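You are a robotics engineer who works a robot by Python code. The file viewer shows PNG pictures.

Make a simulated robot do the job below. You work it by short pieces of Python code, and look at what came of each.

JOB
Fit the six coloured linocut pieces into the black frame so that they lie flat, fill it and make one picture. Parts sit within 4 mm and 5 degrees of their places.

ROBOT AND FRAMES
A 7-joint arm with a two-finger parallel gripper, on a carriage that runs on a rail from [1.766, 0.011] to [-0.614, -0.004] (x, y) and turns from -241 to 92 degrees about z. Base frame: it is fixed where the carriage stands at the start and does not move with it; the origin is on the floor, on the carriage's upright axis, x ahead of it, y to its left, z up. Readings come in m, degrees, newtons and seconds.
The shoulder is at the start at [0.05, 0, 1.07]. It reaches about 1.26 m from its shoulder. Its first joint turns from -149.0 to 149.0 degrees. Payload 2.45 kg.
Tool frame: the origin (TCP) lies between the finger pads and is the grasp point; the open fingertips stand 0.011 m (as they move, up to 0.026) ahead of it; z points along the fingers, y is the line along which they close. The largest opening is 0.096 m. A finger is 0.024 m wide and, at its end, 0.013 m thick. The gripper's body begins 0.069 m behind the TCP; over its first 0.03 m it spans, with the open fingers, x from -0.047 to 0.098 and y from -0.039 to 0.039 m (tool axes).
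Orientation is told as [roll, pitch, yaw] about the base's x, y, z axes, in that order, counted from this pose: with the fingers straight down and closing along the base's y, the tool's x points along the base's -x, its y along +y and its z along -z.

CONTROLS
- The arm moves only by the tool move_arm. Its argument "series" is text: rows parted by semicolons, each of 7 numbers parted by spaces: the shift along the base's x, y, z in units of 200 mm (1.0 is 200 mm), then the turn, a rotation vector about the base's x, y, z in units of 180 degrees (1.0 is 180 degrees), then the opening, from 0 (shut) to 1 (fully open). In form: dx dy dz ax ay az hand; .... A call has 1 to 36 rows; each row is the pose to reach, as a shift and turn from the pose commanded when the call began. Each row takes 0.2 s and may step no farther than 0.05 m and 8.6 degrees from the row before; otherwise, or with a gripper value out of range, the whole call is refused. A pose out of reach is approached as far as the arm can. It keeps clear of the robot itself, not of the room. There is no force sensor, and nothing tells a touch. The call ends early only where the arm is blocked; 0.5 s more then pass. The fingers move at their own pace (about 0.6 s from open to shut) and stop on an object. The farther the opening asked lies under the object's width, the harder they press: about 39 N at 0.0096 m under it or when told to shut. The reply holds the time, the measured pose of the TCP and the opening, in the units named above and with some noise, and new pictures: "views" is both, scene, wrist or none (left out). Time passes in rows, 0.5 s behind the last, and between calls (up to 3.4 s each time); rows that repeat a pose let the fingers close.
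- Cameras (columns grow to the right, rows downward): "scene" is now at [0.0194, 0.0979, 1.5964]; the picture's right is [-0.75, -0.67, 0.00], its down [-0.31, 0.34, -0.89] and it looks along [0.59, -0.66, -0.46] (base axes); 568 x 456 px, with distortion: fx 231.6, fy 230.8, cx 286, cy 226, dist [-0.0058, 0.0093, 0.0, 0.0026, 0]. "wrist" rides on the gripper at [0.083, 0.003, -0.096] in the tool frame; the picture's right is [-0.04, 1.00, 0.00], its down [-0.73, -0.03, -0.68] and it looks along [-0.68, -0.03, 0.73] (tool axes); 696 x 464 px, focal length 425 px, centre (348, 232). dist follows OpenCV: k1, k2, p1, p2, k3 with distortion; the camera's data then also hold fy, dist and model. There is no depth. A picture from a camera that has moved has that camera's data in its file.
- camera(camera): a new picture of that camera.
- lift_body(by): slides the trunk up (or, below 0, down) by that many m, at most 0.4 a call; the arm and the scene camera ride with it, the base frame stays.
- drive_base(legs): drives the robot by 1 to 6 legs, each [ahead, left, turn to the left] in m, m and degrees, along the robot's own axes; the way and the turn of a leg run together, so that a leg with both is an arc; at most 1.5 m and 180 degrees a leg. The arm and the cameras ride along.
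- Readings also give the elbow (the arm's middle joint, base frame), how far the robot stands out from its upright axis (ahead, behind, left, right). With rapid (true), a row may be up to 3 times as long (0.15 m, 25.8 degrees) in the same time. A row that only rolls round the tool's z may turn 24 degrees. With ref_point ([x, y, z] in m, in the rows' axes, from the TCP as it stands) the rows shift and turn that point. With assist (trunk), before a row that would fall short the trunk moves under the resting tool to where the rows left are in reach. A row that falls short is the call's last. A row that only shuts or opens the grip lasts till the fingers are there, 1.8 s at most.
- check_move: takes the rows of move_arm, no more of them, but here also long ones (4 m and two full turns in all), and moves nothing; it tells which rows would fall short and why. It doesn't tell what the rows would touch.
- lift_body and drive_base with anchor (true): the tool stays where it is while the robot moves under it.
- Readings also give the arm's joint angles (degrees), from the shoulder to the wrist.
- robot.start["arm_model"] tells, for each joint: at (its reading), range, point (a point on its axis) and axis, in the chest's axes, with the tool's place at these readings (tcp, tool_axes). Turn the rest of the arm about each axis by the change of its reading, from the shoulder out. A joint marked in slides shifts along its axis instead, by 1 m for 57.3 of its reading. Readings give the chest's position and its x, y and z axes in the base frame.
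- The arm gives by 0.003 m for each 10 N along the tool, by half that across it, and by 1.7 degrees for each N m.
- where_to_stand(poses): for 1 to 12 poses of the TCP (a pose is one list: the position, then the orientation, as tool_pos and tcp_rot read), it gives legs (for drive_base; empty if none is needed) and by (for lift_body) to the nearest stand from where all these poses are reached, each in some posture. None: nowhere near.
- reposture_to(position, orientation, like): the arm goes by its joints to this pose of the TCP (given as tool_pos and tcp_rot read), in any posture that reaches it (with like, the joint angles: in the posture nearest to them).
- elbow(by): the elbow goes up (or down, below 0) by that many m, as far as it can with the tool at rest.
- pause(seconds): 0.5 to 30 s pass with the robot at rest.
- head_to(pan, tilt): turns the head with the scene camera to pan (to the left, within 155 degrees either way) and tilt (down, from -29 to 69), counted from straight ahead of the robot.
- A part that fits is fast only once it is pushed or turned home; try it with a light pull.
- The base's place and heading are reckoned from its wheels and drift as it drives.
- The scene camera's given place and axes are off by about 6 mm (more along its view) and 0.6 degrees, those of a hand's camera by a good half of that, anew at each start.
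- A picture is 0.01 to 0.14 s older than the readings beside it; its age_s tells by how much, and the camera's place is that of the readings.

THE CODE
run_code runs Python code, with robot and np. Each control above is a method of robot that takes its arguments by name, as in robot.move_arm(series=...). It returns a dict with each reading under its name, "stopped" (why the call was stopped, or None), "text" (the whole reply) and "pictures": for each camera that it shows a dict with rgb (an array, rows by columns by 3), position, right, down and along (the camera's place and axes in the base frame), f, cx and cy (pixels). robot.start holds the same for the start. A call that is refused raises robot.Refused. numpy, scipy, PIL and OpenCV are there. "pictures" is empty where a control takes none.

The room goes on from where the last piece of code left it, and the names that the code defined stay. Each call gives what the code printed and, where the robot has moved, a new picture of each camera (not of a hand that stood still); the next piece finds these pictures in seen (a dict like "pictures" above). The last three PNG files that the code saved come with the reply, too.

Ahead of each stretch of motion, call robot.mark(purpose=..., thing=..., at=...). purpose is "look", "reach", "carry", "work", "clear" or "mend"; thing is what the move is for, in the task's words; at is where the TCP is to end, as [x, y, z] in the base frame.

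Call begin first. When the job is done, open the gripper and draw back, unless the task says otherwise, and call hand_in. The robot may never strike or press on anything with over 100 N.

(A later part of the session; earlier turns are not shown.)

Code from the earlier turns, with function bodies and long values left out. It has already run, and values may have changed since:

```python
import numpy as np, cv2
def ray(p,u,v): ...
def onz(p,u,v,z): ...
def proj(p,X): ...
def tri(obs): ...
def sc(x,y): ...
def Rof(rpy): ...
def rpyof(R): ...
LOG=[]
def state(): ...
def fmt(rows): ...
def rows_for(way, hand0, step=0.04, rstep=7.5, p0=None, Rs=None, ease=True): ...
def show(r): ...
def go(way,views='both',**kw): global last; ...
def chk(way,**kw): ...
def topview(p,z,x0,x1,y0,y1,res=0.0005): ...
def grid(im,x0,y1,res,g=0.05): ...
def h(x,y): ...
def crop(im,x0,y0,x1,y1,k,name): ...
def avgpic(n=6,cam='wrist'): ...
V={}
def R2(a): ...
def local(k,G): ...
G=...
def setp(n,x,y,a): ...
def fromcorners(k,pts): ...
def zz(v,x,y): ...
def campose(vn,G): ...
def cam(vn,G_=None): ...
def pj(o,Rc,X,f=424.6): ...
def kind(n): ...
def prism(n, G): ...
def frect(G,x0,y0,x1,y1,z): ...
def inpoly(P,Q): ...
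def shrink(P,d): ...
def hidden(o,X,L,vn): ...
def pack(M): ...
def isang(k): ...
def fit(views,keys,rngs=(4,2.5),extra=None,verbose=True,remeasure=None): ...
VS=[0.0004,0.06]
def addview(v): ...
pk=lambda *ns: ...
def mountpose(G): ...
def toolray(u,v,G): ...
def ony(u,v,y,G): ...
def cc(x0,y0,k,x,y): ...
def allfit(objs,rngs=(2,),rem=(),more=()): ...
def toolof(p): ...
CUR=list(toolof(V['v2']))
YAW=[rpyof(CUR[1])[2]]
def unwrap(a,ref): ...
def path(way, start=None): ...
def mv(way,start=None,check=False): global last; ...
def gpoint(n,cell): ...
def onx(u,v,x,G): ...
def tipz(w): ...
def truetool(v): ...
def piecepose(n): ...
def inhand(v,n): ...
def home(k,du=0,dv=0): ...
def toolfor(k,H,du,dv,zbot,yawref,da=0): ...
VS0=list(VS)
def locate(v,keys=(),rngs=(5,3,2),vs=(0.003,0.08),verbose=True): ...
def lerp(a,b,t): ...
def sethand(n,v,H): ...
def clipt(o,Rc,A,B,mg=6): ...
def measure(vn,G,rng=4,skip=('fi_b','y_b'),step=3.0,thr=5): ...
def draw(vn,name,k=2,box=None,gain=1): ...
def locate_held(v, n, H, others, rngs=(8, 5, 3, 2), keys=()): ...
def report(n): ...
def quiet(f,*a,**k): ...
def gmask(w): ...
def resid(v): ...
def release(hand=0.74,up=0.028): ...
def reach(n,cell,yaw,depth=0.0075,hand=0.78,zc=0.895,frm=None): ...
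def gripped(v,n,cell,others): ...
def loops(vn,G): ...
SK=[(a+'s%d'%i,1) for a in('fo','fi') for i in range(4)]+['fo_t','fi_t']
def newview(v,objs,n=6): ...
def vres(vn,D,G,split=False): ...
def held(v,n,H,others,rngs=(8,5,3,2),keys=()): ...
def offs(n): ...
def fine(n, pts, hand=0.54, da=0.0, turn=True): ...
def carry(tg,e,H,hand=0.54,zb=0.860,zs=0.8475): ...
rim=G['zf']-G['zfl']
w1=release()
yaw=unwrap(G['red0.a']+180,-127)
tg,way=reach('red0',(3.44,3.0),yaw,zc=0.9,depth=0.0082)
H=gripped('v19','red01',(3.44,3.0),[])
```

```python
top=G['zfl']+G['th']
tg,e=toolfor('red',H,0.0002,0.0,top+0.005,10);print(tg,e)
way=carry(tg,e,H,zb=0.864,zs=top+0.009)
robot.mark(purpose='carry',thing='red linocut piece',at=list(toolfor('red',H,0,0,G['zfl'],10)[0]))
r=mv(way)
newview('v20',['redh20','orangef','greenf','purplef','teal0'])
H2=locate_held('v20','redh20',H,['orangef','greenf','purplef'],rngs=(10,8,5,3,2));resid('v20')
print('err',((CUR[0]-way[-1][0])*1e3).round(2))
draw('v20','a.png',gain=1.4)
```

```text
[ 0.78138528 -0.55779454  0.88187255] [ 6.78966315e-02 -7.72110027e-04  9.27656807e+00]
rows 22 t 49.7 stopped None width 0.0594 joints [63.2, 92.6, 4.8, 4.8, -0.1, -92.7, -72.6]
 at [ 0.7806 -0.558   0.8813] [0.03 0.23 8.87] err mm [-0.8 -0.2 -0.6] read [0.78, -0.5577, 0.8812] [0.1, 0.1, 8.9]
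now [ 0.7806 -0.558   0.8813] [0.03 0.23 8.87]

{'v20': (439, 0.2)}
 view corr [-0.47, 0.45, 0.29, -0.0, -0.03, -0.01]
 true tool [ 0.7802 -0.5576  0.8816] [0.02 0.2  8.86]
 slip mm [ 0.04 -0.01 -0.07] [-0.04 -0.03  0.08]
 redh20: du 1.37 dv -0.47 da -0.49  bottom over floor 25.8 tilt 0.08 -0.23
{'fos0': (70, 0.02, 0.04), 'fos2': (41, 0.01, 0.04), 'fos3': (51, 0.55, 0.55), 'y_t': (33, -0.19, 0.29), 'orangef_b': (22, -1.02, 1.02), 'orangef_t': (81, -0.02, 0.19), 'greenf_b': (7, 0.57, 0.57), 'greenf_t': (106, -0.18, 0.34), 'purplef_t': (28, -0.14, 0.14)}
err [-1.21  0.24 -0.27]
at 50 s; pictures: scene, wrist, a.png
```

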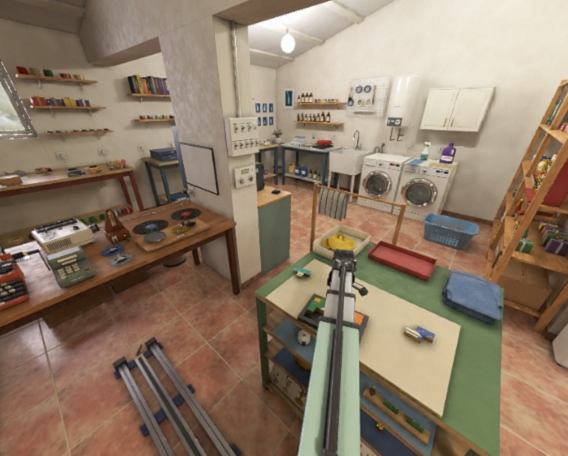

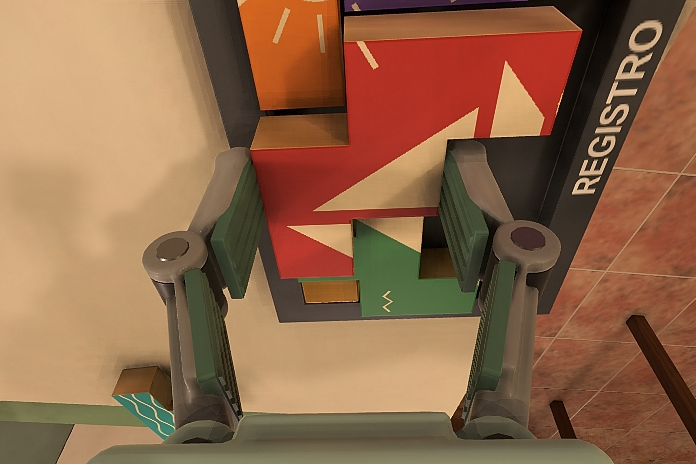

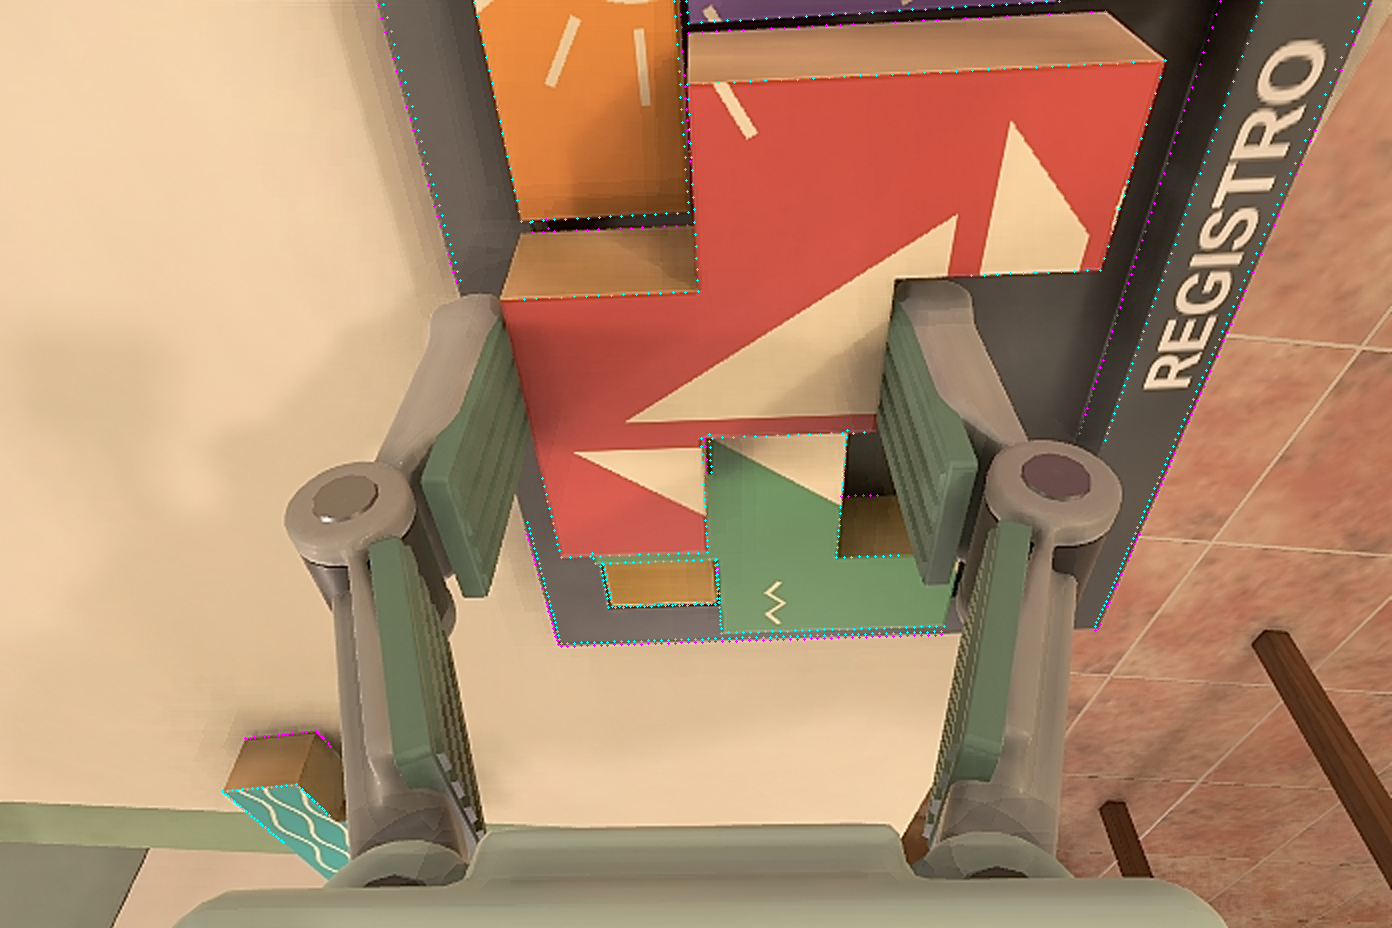

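```python
for v in ['v15','v16','v17']: V[v]['only']=['f','orangef','greenf']
V['v20']['only']=['f','orangef','greenf','purplef'];V['v13']['only']=['f','orangef','greenf']
vs_=['v13','v15','v16','v17','v18','v20']
for v in vs_: V[v]['skip']=list(SK)+['orangef_b','greenf_b','purplef_b']
VS[:]=[0.0008,0.07]
fit(vs_,['fx','fy','fa','zfl']+pk('orangef','greenf','purplef')+sum([addview(v) for v in vs_],[]),rngs=(2.5,2));VS[:]=VS0
for n in ['orangef','greenf','purplef']: report(n)
for v in vs_: resid(v)
H=H2;held('v20','redh20',H,['orangef','greenf','purplef'],rngs=(3,2))
def gaps(n,others):
    # smallest gaps (mm) from the held piece's bottom outline to its neighbours and the walls, by side
    Rf=R2(G['fa']);toF=lambda P:(P[:,:2]-[G['fx'],G['fy']])@Rf
    P=toF(prism(n,G)[0]);res={}
    obst={o:toF(prism(o,G)[1]) for o in others};a,b=G['iw']/2,G['ih']/2;obst['wall']=np.array([[-a,-b],[-a,b],[a,b],[a,-b]])
    for o,Q in obst.items():
        for i in range(len(P)):
            A,B=P[i],P[(i+1)%len(P)];e=(B-A)/np.linalg.norm(B-A);nn=np.array([e[1],-e[0]])
            for j in range(len(Q)):
                C,D=Q[j],Q[(j+1)%len(Q)];f=(D-C)/np.linalg.norm(D-C)
                if e@f>-0.9: continue
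                lo=max(0,(D-A)@e);hi=min((B-A)@e,(C-A)@e)
                if hi-lo<0.005: continue
                m=np.array([f[1],-f[0]]);g=min(((A+e*t-C)@m) for t in(lo,hi))
                if abs(g)<0.008:
                    side=['right','up','left','down'][int(round(np.degrees(np.arctan2(nn[1],nn[0]))/90))%4];key=side+':'+o
                    res[key]=min(res.get(key,9),g)
    print(' gaps',{k:round(float(v*1e3),2) for k,v in sorted(res.items())})
NB=['orangef','greenf','purplef'];gaps('redh20',NB)
way=fine('redh20',[(0.0003,0.0001,G['th']+0.0018,0.002)])
r=mv(way)
newview('v21',['redh21']+NB);V['v21']['skip']+=[n+'_b' for n in NB]
held('v21','redh21',H,NB);resid('v21');gaps('redh21',NB)
print('err',((CUR[0]-way[-1][0])*1e3).round(2))
draw('v21','a.png',gain=1.4)
```

```text
fx 775.6(0.3); fy -527.7(0.3); fa 189.58(0.04); zfl 819.9(0.1); orangef.x 714.8(0.3); orangef.y -576.6(0.3); orangef.a -170.25(0.07); greenf.x 843.6(0.3); greenf.y -531.3(0.3); greenf.a -170.30(0.06); purplef.x 700.5(0.3); purplef.y -518.4(0.3); purplef.a -170.40(0.08)
{'v13': (629, 0.22), 'v15': (344, 0.15), 'v16': (372, 0.14), 'v17': (419, 0.15), 'v18': (659, 0.17), 'v20': (376, 0.13)}
 orangef: du 0.49 dv 0.52 da 0.17  bottom over floor 0.0 
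 greenf: du -0.39 dv -0.12 da 0.13  bottom over floor 0.0 
 purplef: du 0.35 dv -0.61 da 0.03  bottom over floor 0.0 
{'fos0': (31, -0.62, 0.62), 'fos1': (63, -0.0, 0.2), 'fos2': (53, -0.16, 0.16), 'fis3': (49, -0.19, 0.27), 'greenf_t': (306, 0.05, 0.23), 'orangef_t': (127, 0.06, 0.13)}
{'fos1': (32, -0.04, 0.05), 'fos2': (59, 0.02, 0.14), 'fis0': (39, -0.01, 0.21), 'orangef_t': (105, 0.03, 0.12), 'greenf_t': (109, 0.17, 0.24)}
{'fos1': (34, -0.05, 0.05), 'fos2': (59, -0.01, 0.17), 'fis0': (70, 0.0, 0.15), 'orangef_t': (104, -0.02, 0.15), 'greenf_t': (105, 0.13, 0.18)}
{'fos1': (35, 0.08, 0.15), 'fos2': (58, -0.01, 0.17), 'fis0': (70, 0.01, 0.18), 'orangef_t': (165, -0.01, 0.14), 'greenf_t': (91, 0.05, 0.16)}
{'fos1': (50, -0.06, 0.07), 'fos2': (50, -0.01, 0.16), 'fis0': (52, -0.23, 0.32), 'greenf_t': (113, 0.17, 0.24), 'orangef_t': (160, 0.03, 0.15), 'purplef_t': (234, 0.09, 0.2)}
{'fos0': (70, 0.02, 0.05), 'fos2': (41, -0.04, 0.05), 'fos3': (51, 0.24, 0.24), 'orangef_t': (82, 0.06, 0.12), 'greenf_t': (104, -0.05, 0.25), 'purplef_t': (28, -0.07, 0.11)}

{'v20': (409, 0.15)}
 view corr [0.17, 1.02, 0.36, 0.03, -0.01, -0.01]
 true tool [ 0.7808 -0.5569  0.8816] [0.05 0.22 8.86]
 held top edges px [0.01, 0.02, 0.02, -0.07, -0.0, -0.09, -0.21, 0.04, -0.09]
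 redh20: du 1.11 dv -0.38 da -0.46  bottom over floor 25.8 tilt 0.05 -0.25
 gaps {'down:greenf': 0.7, 'left:greenf': 2.26, 'right:orangef': -0.22, 'right:purplef': -0.07, 'up:orangef': 1.67, 'up:wall': 0.4}
rows 2 t 50.3 stopped None width 0.0594 joints [63.1, 92.4, 4.7, 4.7, -0.1, -92.5, -73.0]
 at [ 0.7809 -0.5571  0.8794] [0.11 0.21 9.38] err mm [-0.8  0.1  0.7] read [0.7804, -0.557, 0.8804] [0.1, 0.1, 9.4]
now [ 0.7809 -0.5571  0.8794] [0.11 0.21 9.38]

{'v21': (428, 0.16)}
 view corr [0.3, 0.78, -0.13, -0.01, -0.01, -0.03]
 true tool [ 0.7812 -0.5564  0.8793] [0.1  0.21 9.35]
 held top edges px [0.03, 0.01, -0.04, -0.09, -0.01, -0.09, -0.21, 0.02, -0.09]
 redh21: du 0.64 dv -0.80 da 0.03  bottom over floor 23.4 tilt 0.00 -0.24
{'fos0': (70, -0.01, 0.06), 'fos2': (39, -0.0, 0.12), 'fos3': (51, 0.27, 0.27), 'y_t': (32, -0.27, 0.47), 'orangef_t': (85, 0.07, 0.15), 'greenf_t': (115, -0.05, 0.22), 'purplef_t': (36, -0.1, 0.13)}
 gaps {'down:greenf': 0.06, 'left:greenf': 1.96, 'right:orangef': 0.59, 'right:purplef': 0.47, 'up:orangef': 2.03, 'up:wall': 1.24}
err [-0.48  0.82  0.58]
at 50 s; pictures: scene, wrist, a.png
```

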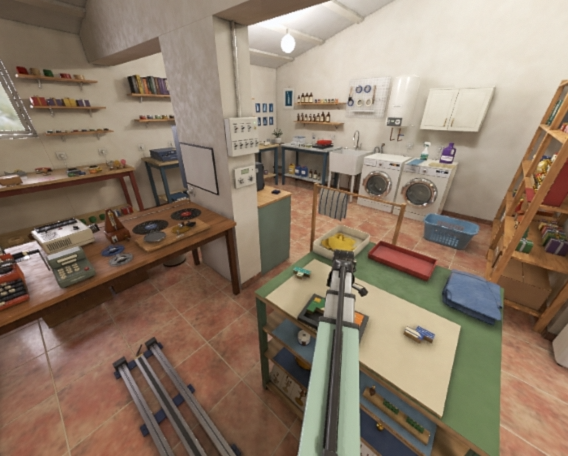

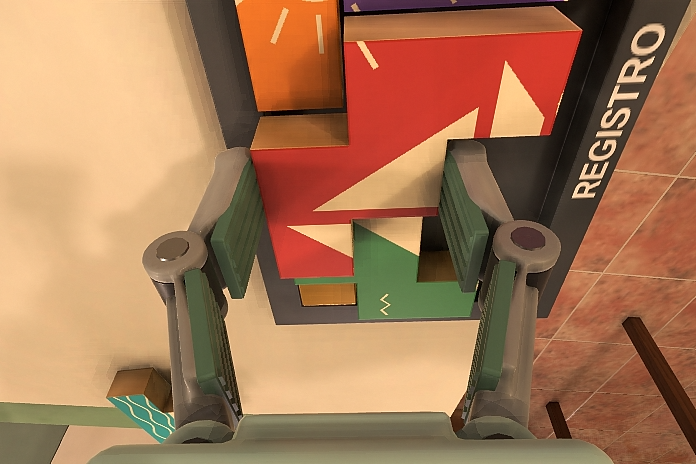

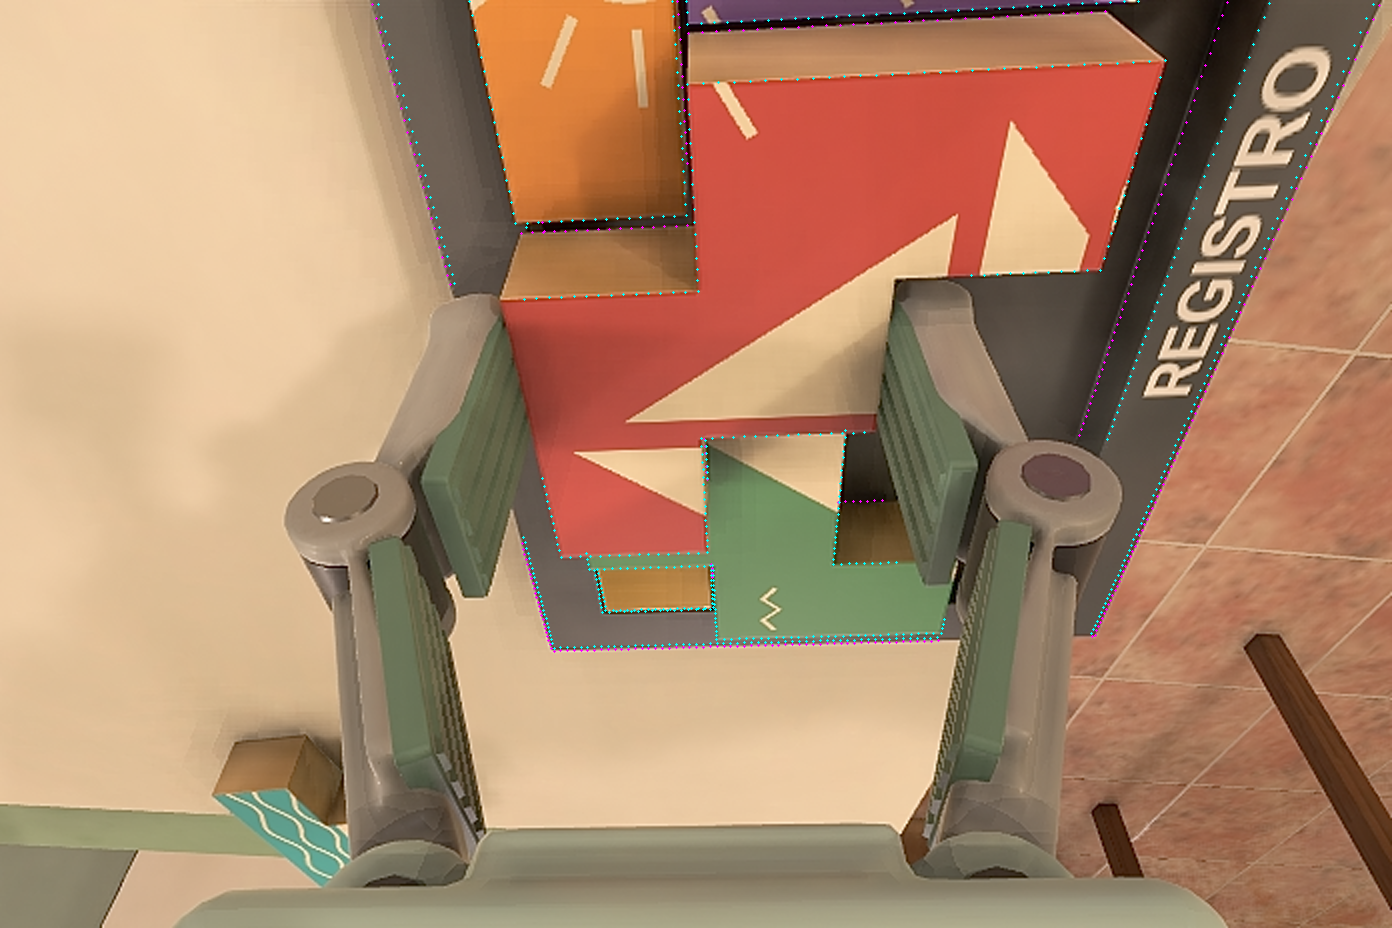

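```python
way=fine('redh21',[(-0.0001,0.0002,G['th']+0.0013,0.002)],turn=False)
r=mv(way)
newview('v22',['redh22']+NB);V['v22']['skip']+=[n+'_b' for n in NB]
held('v22','redh22',H,NB);gaps('redh22',NB)
print('err',((CUR[0]-way[-1][0])*1e3).round(2))
```

```text
rows 1 t 50.9 stopped None width 0.0594 joints [63.0, 92.2, 4.8, 4.8, -0.1, -92.4, -72.9]
 at [ 0.7829 -0.5574  0.8772] [0.12 0.15 9.3 ] err mm [ 0.8 -0.1 -1. ] read [0.7826, -0.5568, 0.8784] [0.1, 0.2, 9.4]
now [ 0.7829 -0.5574  0.8772] [0.12 0.15 9.3 ]

{'v22': (400, 0.17)}
 view corr [0.6, -0.06, 0.59, 0.03, 0.05, 0.06]
 true tool [ 0.7834 -0.5573  0.8777] [0.16 0.2  9.36]
 held top edges px [0.03, 0.01, -0.08, -0.08, -0.0, -0.09, -0.21, 0.07, -0.09]
 redh22: du -1.37 dv 0.46 da 0.04  bottom over floor 21.8 tilt -0.06 -0.23
 gaps {'down:greenf': 1.31, 'left:greenf': -0.05, 'right:orangef': 2.6, 'right:purplef': 2.48, 'up:orangef': 0.79, 'up:wall': -0.01}
err [ 1.3  -0.06 -0.49]
at 51 s; pictures: scene, wrist
```

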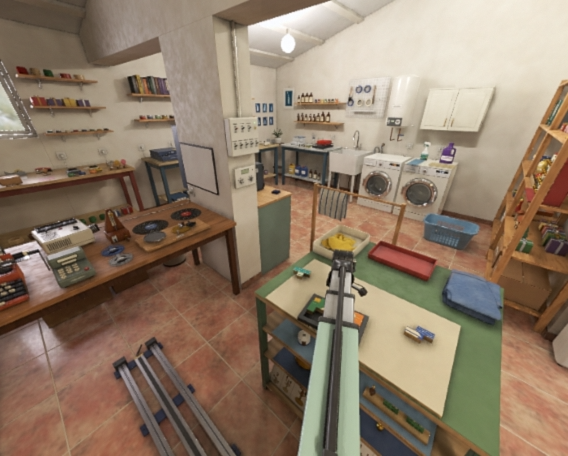

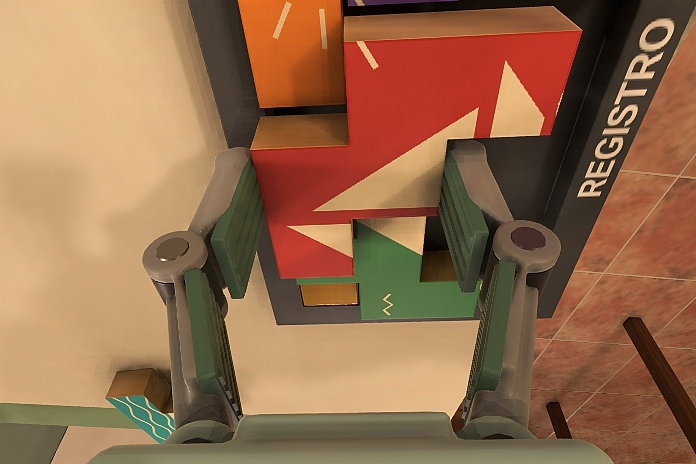

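```python
for r_ in LOG[1:]:
    print(r_['t'],r_['robot x, y, heading'],r_['chest position'],r_['chest axes'][0],r_['chest axes'][2],r_['trunk travel left (down, up)'],r_['joint angles'],r_['pictures']['wrist'].get('age_s'))
print([ (v,V[v].get('age_s')) for v in ['v20','v21','v22']])
# is the picture from the move the same as the later still pictures?
for v,r_ in zip(['v20','v21','v22'],LOG[-3:]):
    a=cv2.cvtColor(r_['pictures']['wrist']['rgb'],cv2.COLOR_RGB2GRAY).astype(np.float32);b=cv2.cvtColor(V[v]['rgb'],cv2.COLOR_RGB2GRAY).astype(np.float32)
    sl=(slice(10,200),slice(560,690));print(v,cv2.phaseCorrelate(a[sl].copy(),b[sl].copy()))
```

```text
7.3 [0.4508, 0.0026, -0.6] [0.453, 0.0025, 1.0704] [1.0, -0.0079, 0.0] [0.0, 0.0, 1.0] [-0.575, 0.135] [60.1, 91.2, 11.4, 11.4, -0.1, -91.2, -56.3] 0.028
8.7 [0.4508, 0.0026, -0.6] [0.453, 0.0025, 1.0704] [1.0, -0.008, 0.0] [0.0, 0.0, 1.0] [-0.575, 0.135] [60.3, 89.5, 11.4, 11.4, -0.1, -89.5, -56.5] 0.049
14.3 [0.4508, 0.0026, -0.6] [0.4531, 0.0024, 1.0704] [1.0, -0.0079, -0.0001] [0.0001, -0.0001, 1.0] [-0.575, 0.135] [70.9, 91.7, 4.2, 4.2, -0.2, -91.6, 99.1] 0.048
15.6 [0.4508, 0.0026, -0.5] [0.4532, 0.0026, 1.0704] [1.0, -0.0078, -0.0001] [0.0001, 0.0, 1.0] [-0.575, 0.135] [71.5, 90.2, 4.2, 4.2, 0.4, -90.4, 98.1] 0.035
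16.2 [0.4508, 0.0026, -0.6] [0.4531, 0.0027, 1.0704] [1.0, -0.0079, -0.0001] [0.0001, 0.0002, 1.0] [-0.575, 0.135] [71.3, 90.1, 4.2, 4.2, 0.0, -90.1, 98.4] 0.037
17.8 [0.4508, 0.0026, -0.6] [0.453, 0.0025, 1.0704] [1.0, -0.008, 0.0] [0.0, 0.0, 1.0] [-0.575, 0.135] [71.5, 92.8, 4.2, 4.2, 0.0, -92.6, 98.3] 0.025
21.5 [0.4508, 0.0026, -0.6] [0.453, 0.0025, 1.0704] [1.0, -0.008, 0.0] [0.0, 0.0, 1.0] [-0.575, 0.135] [84.9, 89.3, 1.2, 1.2, -0.1, -89.3, 19.5] 0.052
24.7 [0.4508, 0.0026, -0.6] [0.453, 0.0025, 1.0704] [1.0, -0.0079, 0.0] [0.0, -0.0001, 1.0] [-0.575, 0.135] [58.5, 91.5, 5.2, 5.2, -0.2, -91.5, 111.6] 0.045
25.6 [0.4508, 0.0026, -0.6] [0.4531, 0.0025, 1.0704] [1.0, -0.008, -0.0001] [0.0001, -0.0001, 1.0] [-0.575, 0.135] [58.6, 90.6, 5.3, 5.2, 0.3, -90.7, 111.5] 0.048
26.3 [0.4508, 0.0026, -0.6] [0.4529, 0.0025, 1.0704] [1.0, -0.008, 0.0001] [-0.0001, 0.0, 1.0] [-0.575, 0.135] [58.4, 90.3, 5.3, 5.3, 0.2, -90.4, 111.7] 0.033
27.9 [0.4508, 0.0026, -0.6] [0.453, 0.0025, 1.0704] [1.0, -0.008, 0.0] [0.0, 0.0, 1.0] [-0.575, 0.135] [58.3, 92.6, 5.3, 5.3, 0.1, -92.8, 111.7] 0.038
31.4 [0.4508, 0.0026, -0.6] [0.4529, 0.0025, 1.0704] [1.0, -0.008, 0.0] [0.0, 0.0, 1.0] [-0.575, 0.135] [81.6, 89.8, 10.1, 10.1, 0.0, -90.0, 134.9] 0.048
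36.6 [0.4508, 0.0026, -0.6] [0.453, 0.0025, 1.0704] [1.0, -0.008, 0.0] [0.0, -0.0001, 1.0] [-0.575, 0.135] [68.7, 92.0, 2.6, 2.6, -0.1, -92.0, 11.0] 0.046
37.5 [0.4508, 0.0026, -0.6] [0.453, 0.0025, 1.0704] [1.0, -0.008, 0.0] [0.0, 0.0, 1.0] [-0.575, 0.135] [68.8, 91.9, 2.7, 2.7, -0.1, -92.0, 10.9] 0.049
39.1 [0.4508, 0.0026, -0.6] [0.453, 0.0024, 1.0704] [1.0, -0.0079, 0.0] [0.0, -0.0001, 1.0] [-0.575, 0.135] [69.1, 90.6, 2.7, 2.7, -0.1, -90.5, 10.6] 0.02
40.4 [0.4508, 0.0026, -0.6] [0.453, 0.0025, 1.0704] [1.0, -0.008, 0.0] [0.0, 0.0, 1.0] [-0.575, 0.135] [69.1, 93.5, 2.7, 2.7, -0.1, -93.4, 10.6] 0.024
44.7 [0.4508, 0.0026, -0.6] [0.453, 0.0025, 1.0704] [1.0, -0.0079, 0.0] [0.0, 0.0, 1.0] [-0.575, 0.135] [55.6, 89.6, 14.1, 14.1, 0.0, -89.4, 70.8] 0.02
49.7 [0.4508, 0.0026, -0.6] [0.453, 0.0025, 1.0704] [1.0, -0.0079, 0.0] [0.0, 0.0, 1.0] [-0.575, 0.135] [63.2, 92.6, 4.8, 4.8, -0.1, -92.7, -72.6] 0.051
50.3 [0.4508, 0.0026, -0.6] [0.453, 0.0025, 1.0704] [1.0, -0.008, 0.0] [0.0, 0.0, 1.0] [-0.575, 0.135] [63.1, 92.4, 4.7, 4.7, -0.1, -92.5, -73.0] 0.053
50.9 [0.4508, 0.0026, -0.6] [0.4531, 0.0025, 1.0704] [1.0, -0.0079, -0.0001] [0.0001, 0.0, 1.0] [-0.575, 0.135] [63.0, 92.2, 4.8, 4.8, -0.1, -92.4, -72.9] 0.021
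[('v20', 0.051), ('v21', 0.053), ('v22', 0.021)]
v20 ((0.5019489434135238, -0.0021124963301559774), 0.9998149860052414)
v21 ((0.4980781337169873, 0.0036703094470169617), 0.9969929780121203)
v22 ((0.4966077617788187, 0.0008832803387548438), 1.0002067438246292)
at 51 s; pictures: none, as the robot has not moved
```

```python
def nudge(pts,hand=0.54):
    # pts: (du,dv,dz,rows) from the commanded pose, in the frame's axes
    e=rpyof(CUR[1]);e[2]=YAW[0]
    return [(CUR[0]+np.r_[R2(G['fa'])@np.array(p[:2])*1e-3,p[2]*1e-3],e,hand,0.05,p[3]) for p in pts]
way=nudge([(0.7,-0.45,0,1),(0.7,-0.45,-0.4,1),(0.7,-0.45,-3.4,2)])
r=mv(way)
newview('v23',['redh23']+NB);V['v23']['skip']+=[n+'_b' for n in NB]
held('v23','redh23',H,NB);gaps('redh23',NB)
print('err',((CUR[0]-way[-1][0])*1e3).round(2))
draw('v23','a.png',gain=1.4)
```

```text
rows 4 t 52.0 stopped None width 0.0594 joints [63.1, 91.9, 4.8, 4.8, -0.1, -92.1, -73.0]
 at [ 0.7826 -0.5574  0.8742] [0.08 0.25 9.27] err mm [-0.1 -0.4 -0.1] read [0.7819, -0.5588, 0.8731] [0.1, 0.1, 9.4]
now [ 0.7826 -0.5574  0.8742] [0.08 0.25 9.27]

{'v23': (429, 0.16)}
 view corr [-0.1, -0.65, -0.03, -0.0, -0.03, 0.06]
 true tool [ 0.7825 -0.558   0.8742] [0.08 0.22 9.33]
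 held top edges px [0.04, 0.02, 0.04, -0.08, -0.01, -0.09, -0.13, 0.06, -0.08]
 redh23: du -0.35 dv 1.00 da 0.01  bottom over floor 18.4 tilt 0.03 -0.26
 gaps {'down:greenf': 1.88, 'left:greenf': 0.97, 'right:orangef': 1.55, 'right:purplef': 1.46, 'up:orangef': 0.23, 'up:wall': -0.57}
err [-0.15 -1.   -0.06]
at 52 s; pictures: scene, wrist, a.png
```

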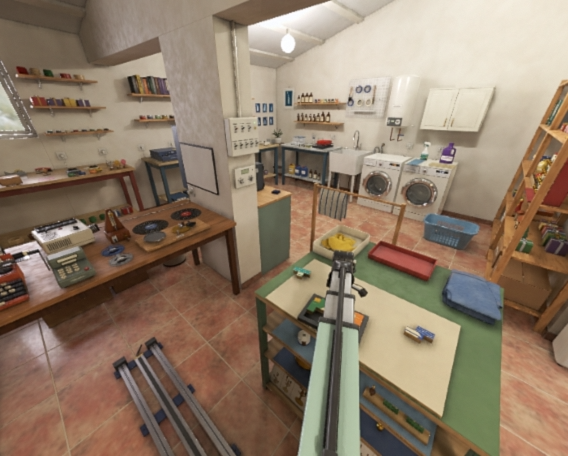

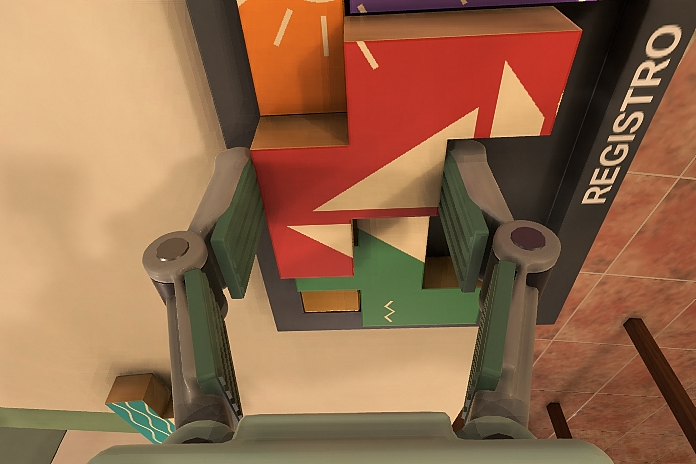

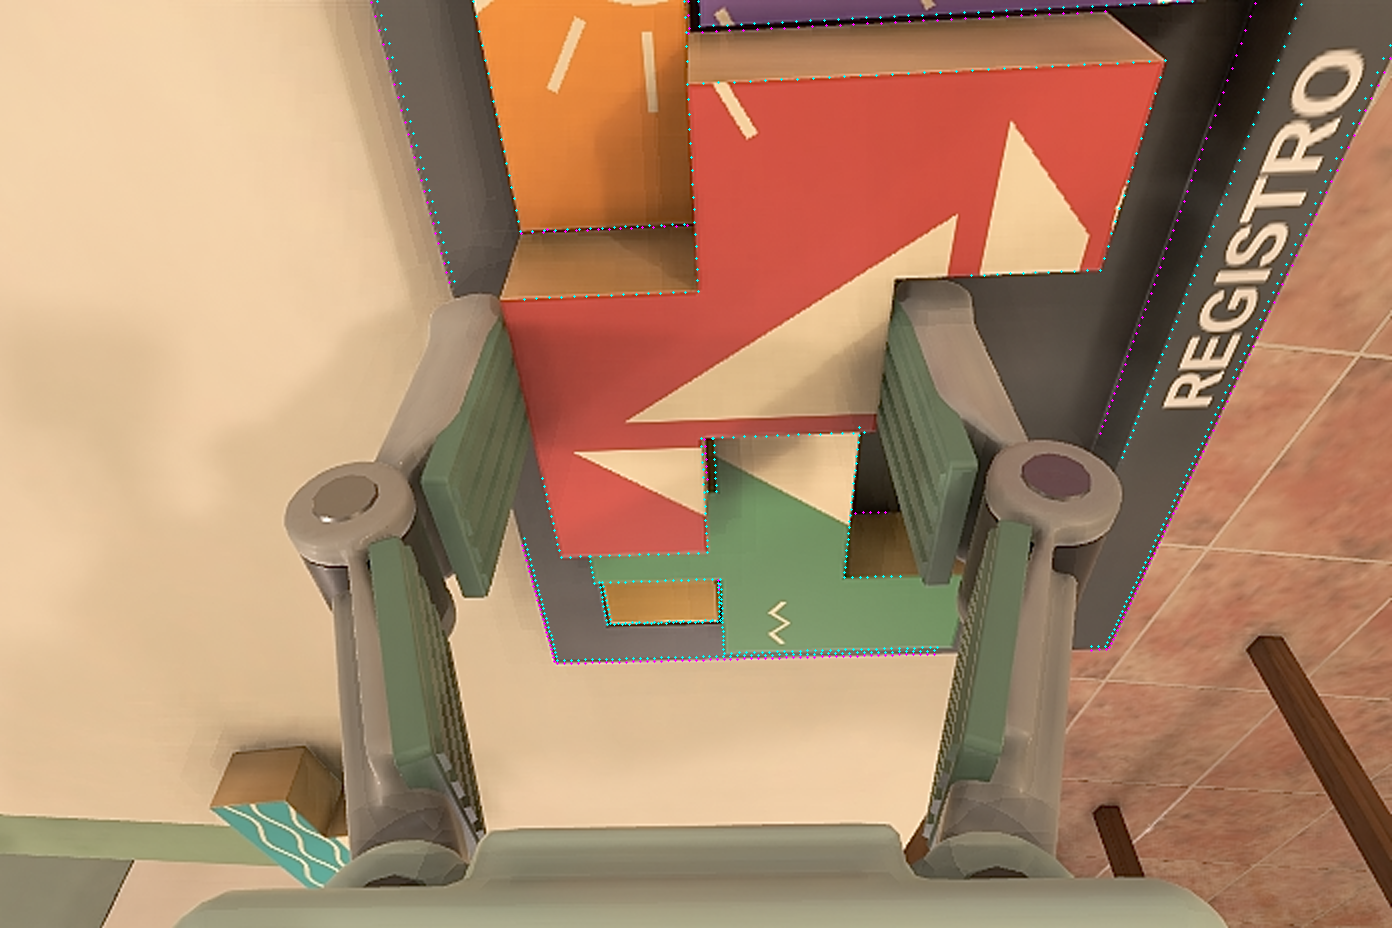

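```python
way=nudge([(0.2,-1.4,-3,1),(0.2,-1.4,-6,1),(0.2,-1.4,-10,2)])
r=mv(way)
newview('v24',['redh24']+NB);V['v24']['skip']+=[n+'_b' for n in NB]
held('v24','redh24',H,NB);gaps('redh24',NB);resid('v24')
print('err',((CUR[0]-way[-1][0])*1e3).round(2))
draw('v24','a.png',gain=1.4)
```

```text
rows 4 t 53.3 stopped None width 0.0594 joints [63.1, 91.0, 4.7, 4.7, -0.1, -91.1, -73.0]
 at [ 0.7811 -0.5562  0.8646] [0.02 0.19 9.39] err mm [-1.   0.4  0.4] read [0.7805, -0.5567, 0.8636] [0.1, 0.1, 9.4]
now [ 0.7811 -0.5562  0.8646] [0.02 0.19 9.39]

{'v24': (519, 0.18)}
 view corr [0.45, -0.19, -0.53, 0.04, 0.02, -0.03]
 true tool [ 0.7815 -0.5564  0.8641] [0.06 0.2  9.37]
 held top edges px [0.04, -0.03, -0.07, -0.09, -0.02, -0.14, -0.23, 0.04, -0.05]
 redh24: du 0.38 dv -0.73 da 0.05  bottom over floor 8.2 tilt 0.04 -0.23
 gaps {'down:greenf': 0.14, 'left:greenf': 1.7, 'right:orangef': 0.86, 'right:purplef': 0.73, 'up:orangef': 1.95, 'up:wall': 1.15}
{'fos0': (70, -0.0, 0.08), 'fos2': (39, 0.02, 0.12), 'fos3': (52, 0.26, 0.26), 'y_t': (32, -0.28, 0.43), 'orangef_t': (104, 0.0, 0.1), 'greenf_t': (145, -0.08, 0.51), 'purplef_t': (77, -0.01, 0.11)}
err [-0.58  0.25 -0.16]
at 53 s; pictures: scene, wrist, a.png
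```

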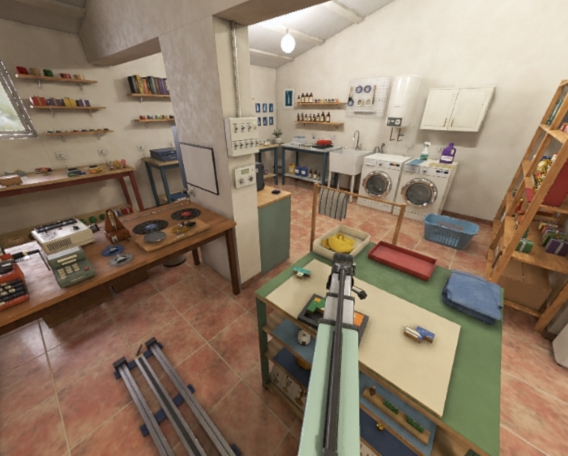

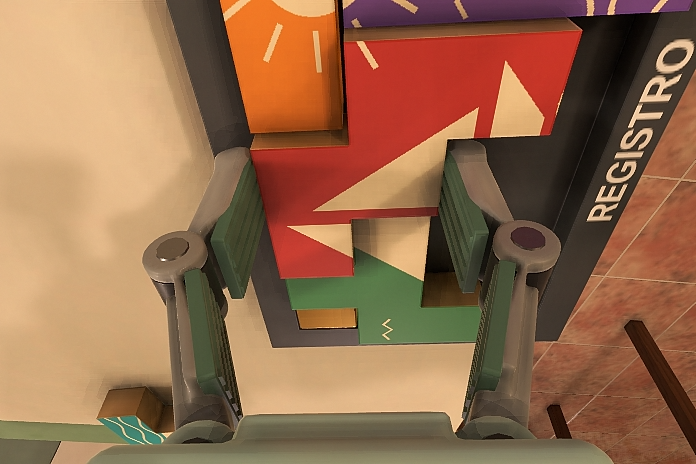

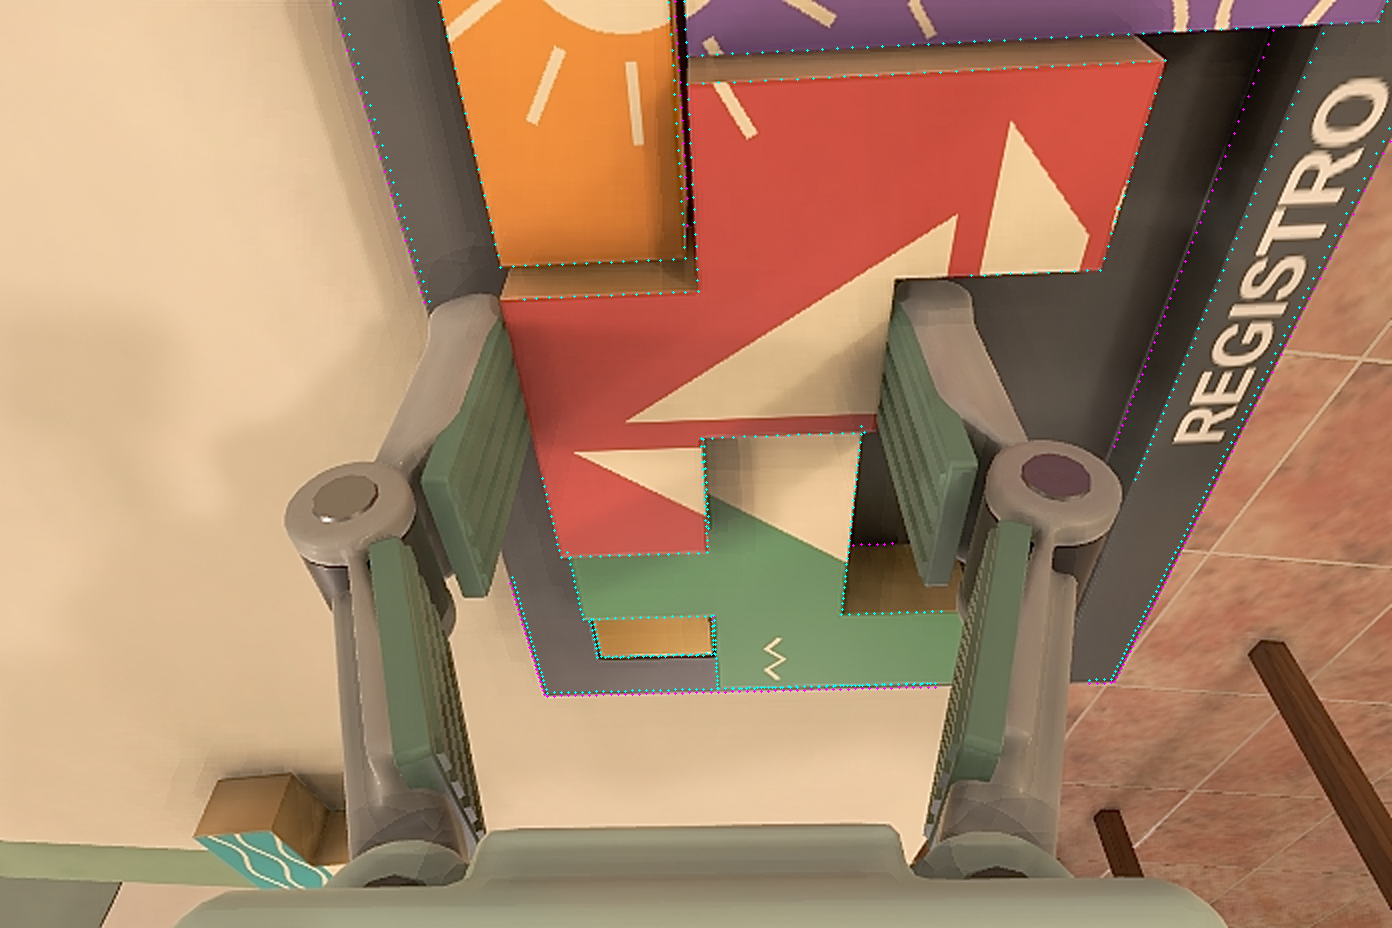

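```python
way=nudge([(0.4,0.6,-5,2),(0.7,1.2,-7.6,2)])
r=mv(way)
newview('v25',['redh25']+NB);V['v25']['skip']+=[n+'_b' for n in NB]
held('v25','redh25',H,NB,keys=pk('greenf'));gaps('redh25',NB);resid('v25');report('greenf')
print('err',((CUR[0]-way[-1][0])*1e3).round(2))
```

```text
rows 4 t 54.3 stopped None width 0.0594 joints [63.2, 90.3, 4.7, 4.7, -0.1, -90.5, -73.0]
 at [ 0.7803 -0.558   0.8566] [0.07 0.19 9.3 ] err mm [-0.7 -0.3  0.1] read [0.7798, -0.5574, 0.8575] [0.1, 0.1, 9.4]
now [ 0.7803 -0.558   0.8566] [0.07 0.19 9.3 ]
greenf.x 844.0(0.1); greenf.y -531.2(0.1); greenf.a -170.61(0.14)
{'v25': (592, 0.16)}
 view corr [0.85, 1.23, 0.56, -0.03, 0.02, 0.04]
 true tool [ 0.7811 -0.5568  0.8571] [0.04 0.22 9.34]
 held top edges px [0.04, -0.49, -0.08, -3.73, -0.01, -0.13, -0.2, -0.09, -0.05]
 redh25: du 0.85 dv -0.45 da 0.02  bottom over floor 1.3 tilt 0.06 -0.25
 gaps {'down:greenf': 0.67, 'left:greenf': 2.37, 'right:orangef': 0.37, 'right:purplef': 0.26, 'up:orangef': 1.66, 'up:wall': 0.86}
{'fos0': (70, -0.02, 0.07), 'fos2': (40, -0.07, 0.07), 'fos3': (52, 0.24, 0.24), 'y_t': (31, -0.37, 0.56), 'orangef_t': (119, 0.06, 0.09), 'greenf_t': (200, 0.03, 0.23), 'purplef_t': (80, 0.0, 0.15)}
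 greenf: du -0.72 dv -0.16 da -0.19  bottom over floor 0.0 
err [0.07 0.94 0.67]
at 54 s; pictures: scene, wrist
```

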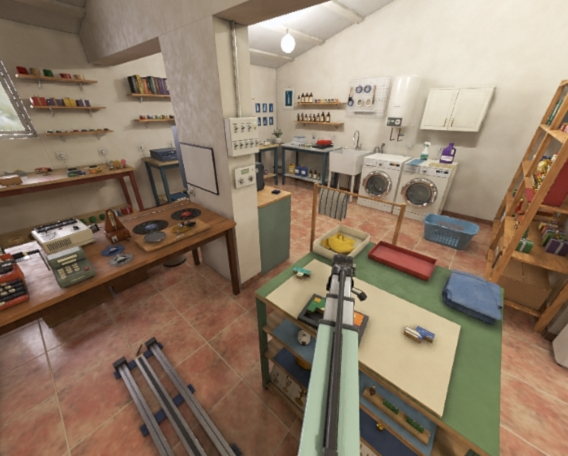

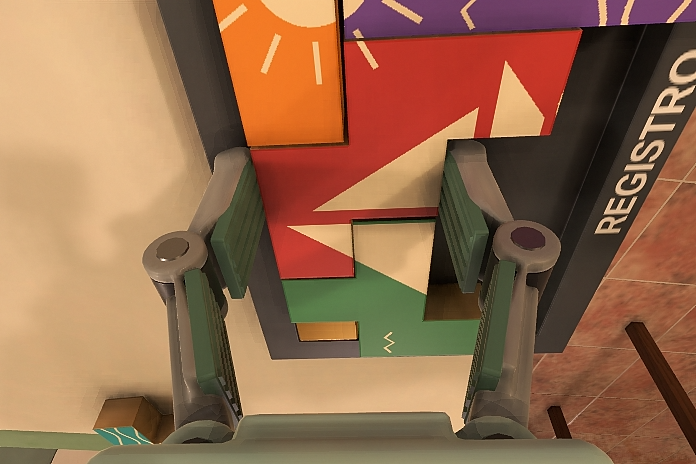

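```python
setp('redf',G['redh25.x'],G['redh25.y'],G['redh25.a'])
w0=nudge([(0,0.6,-0.8,1)]);p0=w0[0][0];e0=w0[0][1]
w1=w0+[(p0,e0,0.74,0.01),(p0+[0,0,0.006],e0,0.74,0.01),(p0+[0,0,0.028],e0,0.74,0.025)]
robot.mark(purpose='clear',thing='red linocut piece',at=list(w1[-1][0]))
r=mv(w1)
NB=['orangef','greenf','purplef','redf']
newview('v26',NB);V['v26']['skip']+=[n+'_b' for n in NB];V['v26']['only']=['f','orangef','purplef']
locate('v26',rngs=(8,5,3,2));V['v26']['only']=['f']+NB
locate('v26',pk('redf','greenf'),rngs=(3,2));report('redf');report('greenf');resid('v26')
print('err',((CUR[0]-w1[-1][0])*1e3).round(2))
draw('v26','b.png',gain=1.4)
o,a=offs('redf')
if abs(o[:2]).max()<0.0016:
    CUR[0]=w1[-1][0]+0.5*(CUR[0]-w1[-1][0])
    yaw=unwrap(G['blue0.a']-90,-90)
    tg,way=reach('blue0',(1.0,0.45),yaw,zc=0.893,depth=0.0075);way.append((tg,yaw,0.54,0.01))
    robot.mark(purpose='reach',thing='blue linocut piece',at=list(tg))
    r=mv(way)
    setp('blue01',G['blue0.x'],G['blue0.y'],G['blue0.a'])
    newview('v27',['blue01'])
    H=gripped('v27','blue01',(1.0,0.45),[])
    draw('v27','a.png',gain=1.2)
```

```text
rows 4 t 55.7 stopped None width 0.0708 joints [63.2, 92.7, 4.8, 4.8, -0.1, -92.8, -73.0]
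 at [ 0.7814 -0.5595  0.8837] [0.02 0.18 9.3 ] err mm [ 0.2 -2.1 -0.6] read [0.7803, -0.5584, 0.8823] [0.1, 0.1, 9.4]
now [ 0.7814 -0.5595  0.8837] [0.02 0.18 9.3 ]

{'v26': (244, 0.11)}
 view corr [0.58, 1.62, -1.04, 0.03, -0.01, 0.03]
 true tool [ 0.782  -0.5578  0.8827] [0.05 0.16 9.33]
redf.x 772.4(0.1); redf.y -550.1(0.1); redf.a -170.27(0.09); greenf.x 844.0(0.1); greenf.y -531.2(0.1); greenf.a -170.47(0.12)
{'v26': (694, 0.16)}
 view corr [0.54, 1.79, -0.83, -0.04, 0.01, 0.04]
 true tool [ 0.7819 -0.5577  0.8829] [-0.02  0.2   9.33]
 redf: du 0.81 dv 0.55 da 0.15  bottom over floor 0.0 
 greenf: du -0.78 dv -0.23 da -0.04  bottom over floor 0.0 
{'fos0': (43, -0.1, 0.11), 'fos2': (52, -0.14, 0.14), 'fos3': (57, 0.02, 0.14), 'orangef_t': (91, -0.02, 0.09), 'greenf_t': (203, 0.03, 0.18), 'redf_t': (248, 0.0, 0.18)}
err [ 0.73 -0.34 -1.46]
rows 17 t 60.0 stopped None width 0.0593 joints [92.0, 89.5, 6.8, 6.8, 0.5, -89.4, -2.0]
 at [ 0.475  -0.6951  0.8475] [  0.42  -0.11 -90.57] err mm [-2.2 -2.  -0.1] read [0.4754, -0.695, 0.8466] [0.5, -0.2, -90.5]
now [ 0.475  -0.6951  0.8475] [  0.42  -0.11 -90.57]
 view corr [0.05, 0.2, -0.44, 0.04, 0.02, 0.0]
 true tool [ 0.475  -0.6948  0.847 ] [ 4.000e-01 -7.000e-02 -9.057e+01]
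blue01.x 490.3(1.0); blue01.y -676.8(1.0); blue01.a -0.70(0.09)
{'v27': (311, 0.15)}
 view corr [0.05, 0.21, -0.44, 0.04, 0.02, 0.0]
 true tool [ 0.475  -0.6948  0.847 ] [ 4.000e-01 -7.000e-02 -9.057e+01]
{'blue01_b': (58, 0.26, 0.29), 'blue01_t': (253, -0.05, 0.13)}
in hand [18.1 15.  14.4] [-7.000e-02  4.000e-01 -8.987e+01] grip depth 8.1
at 60 s; pictures: scene, wrist, b.png, a.png
```

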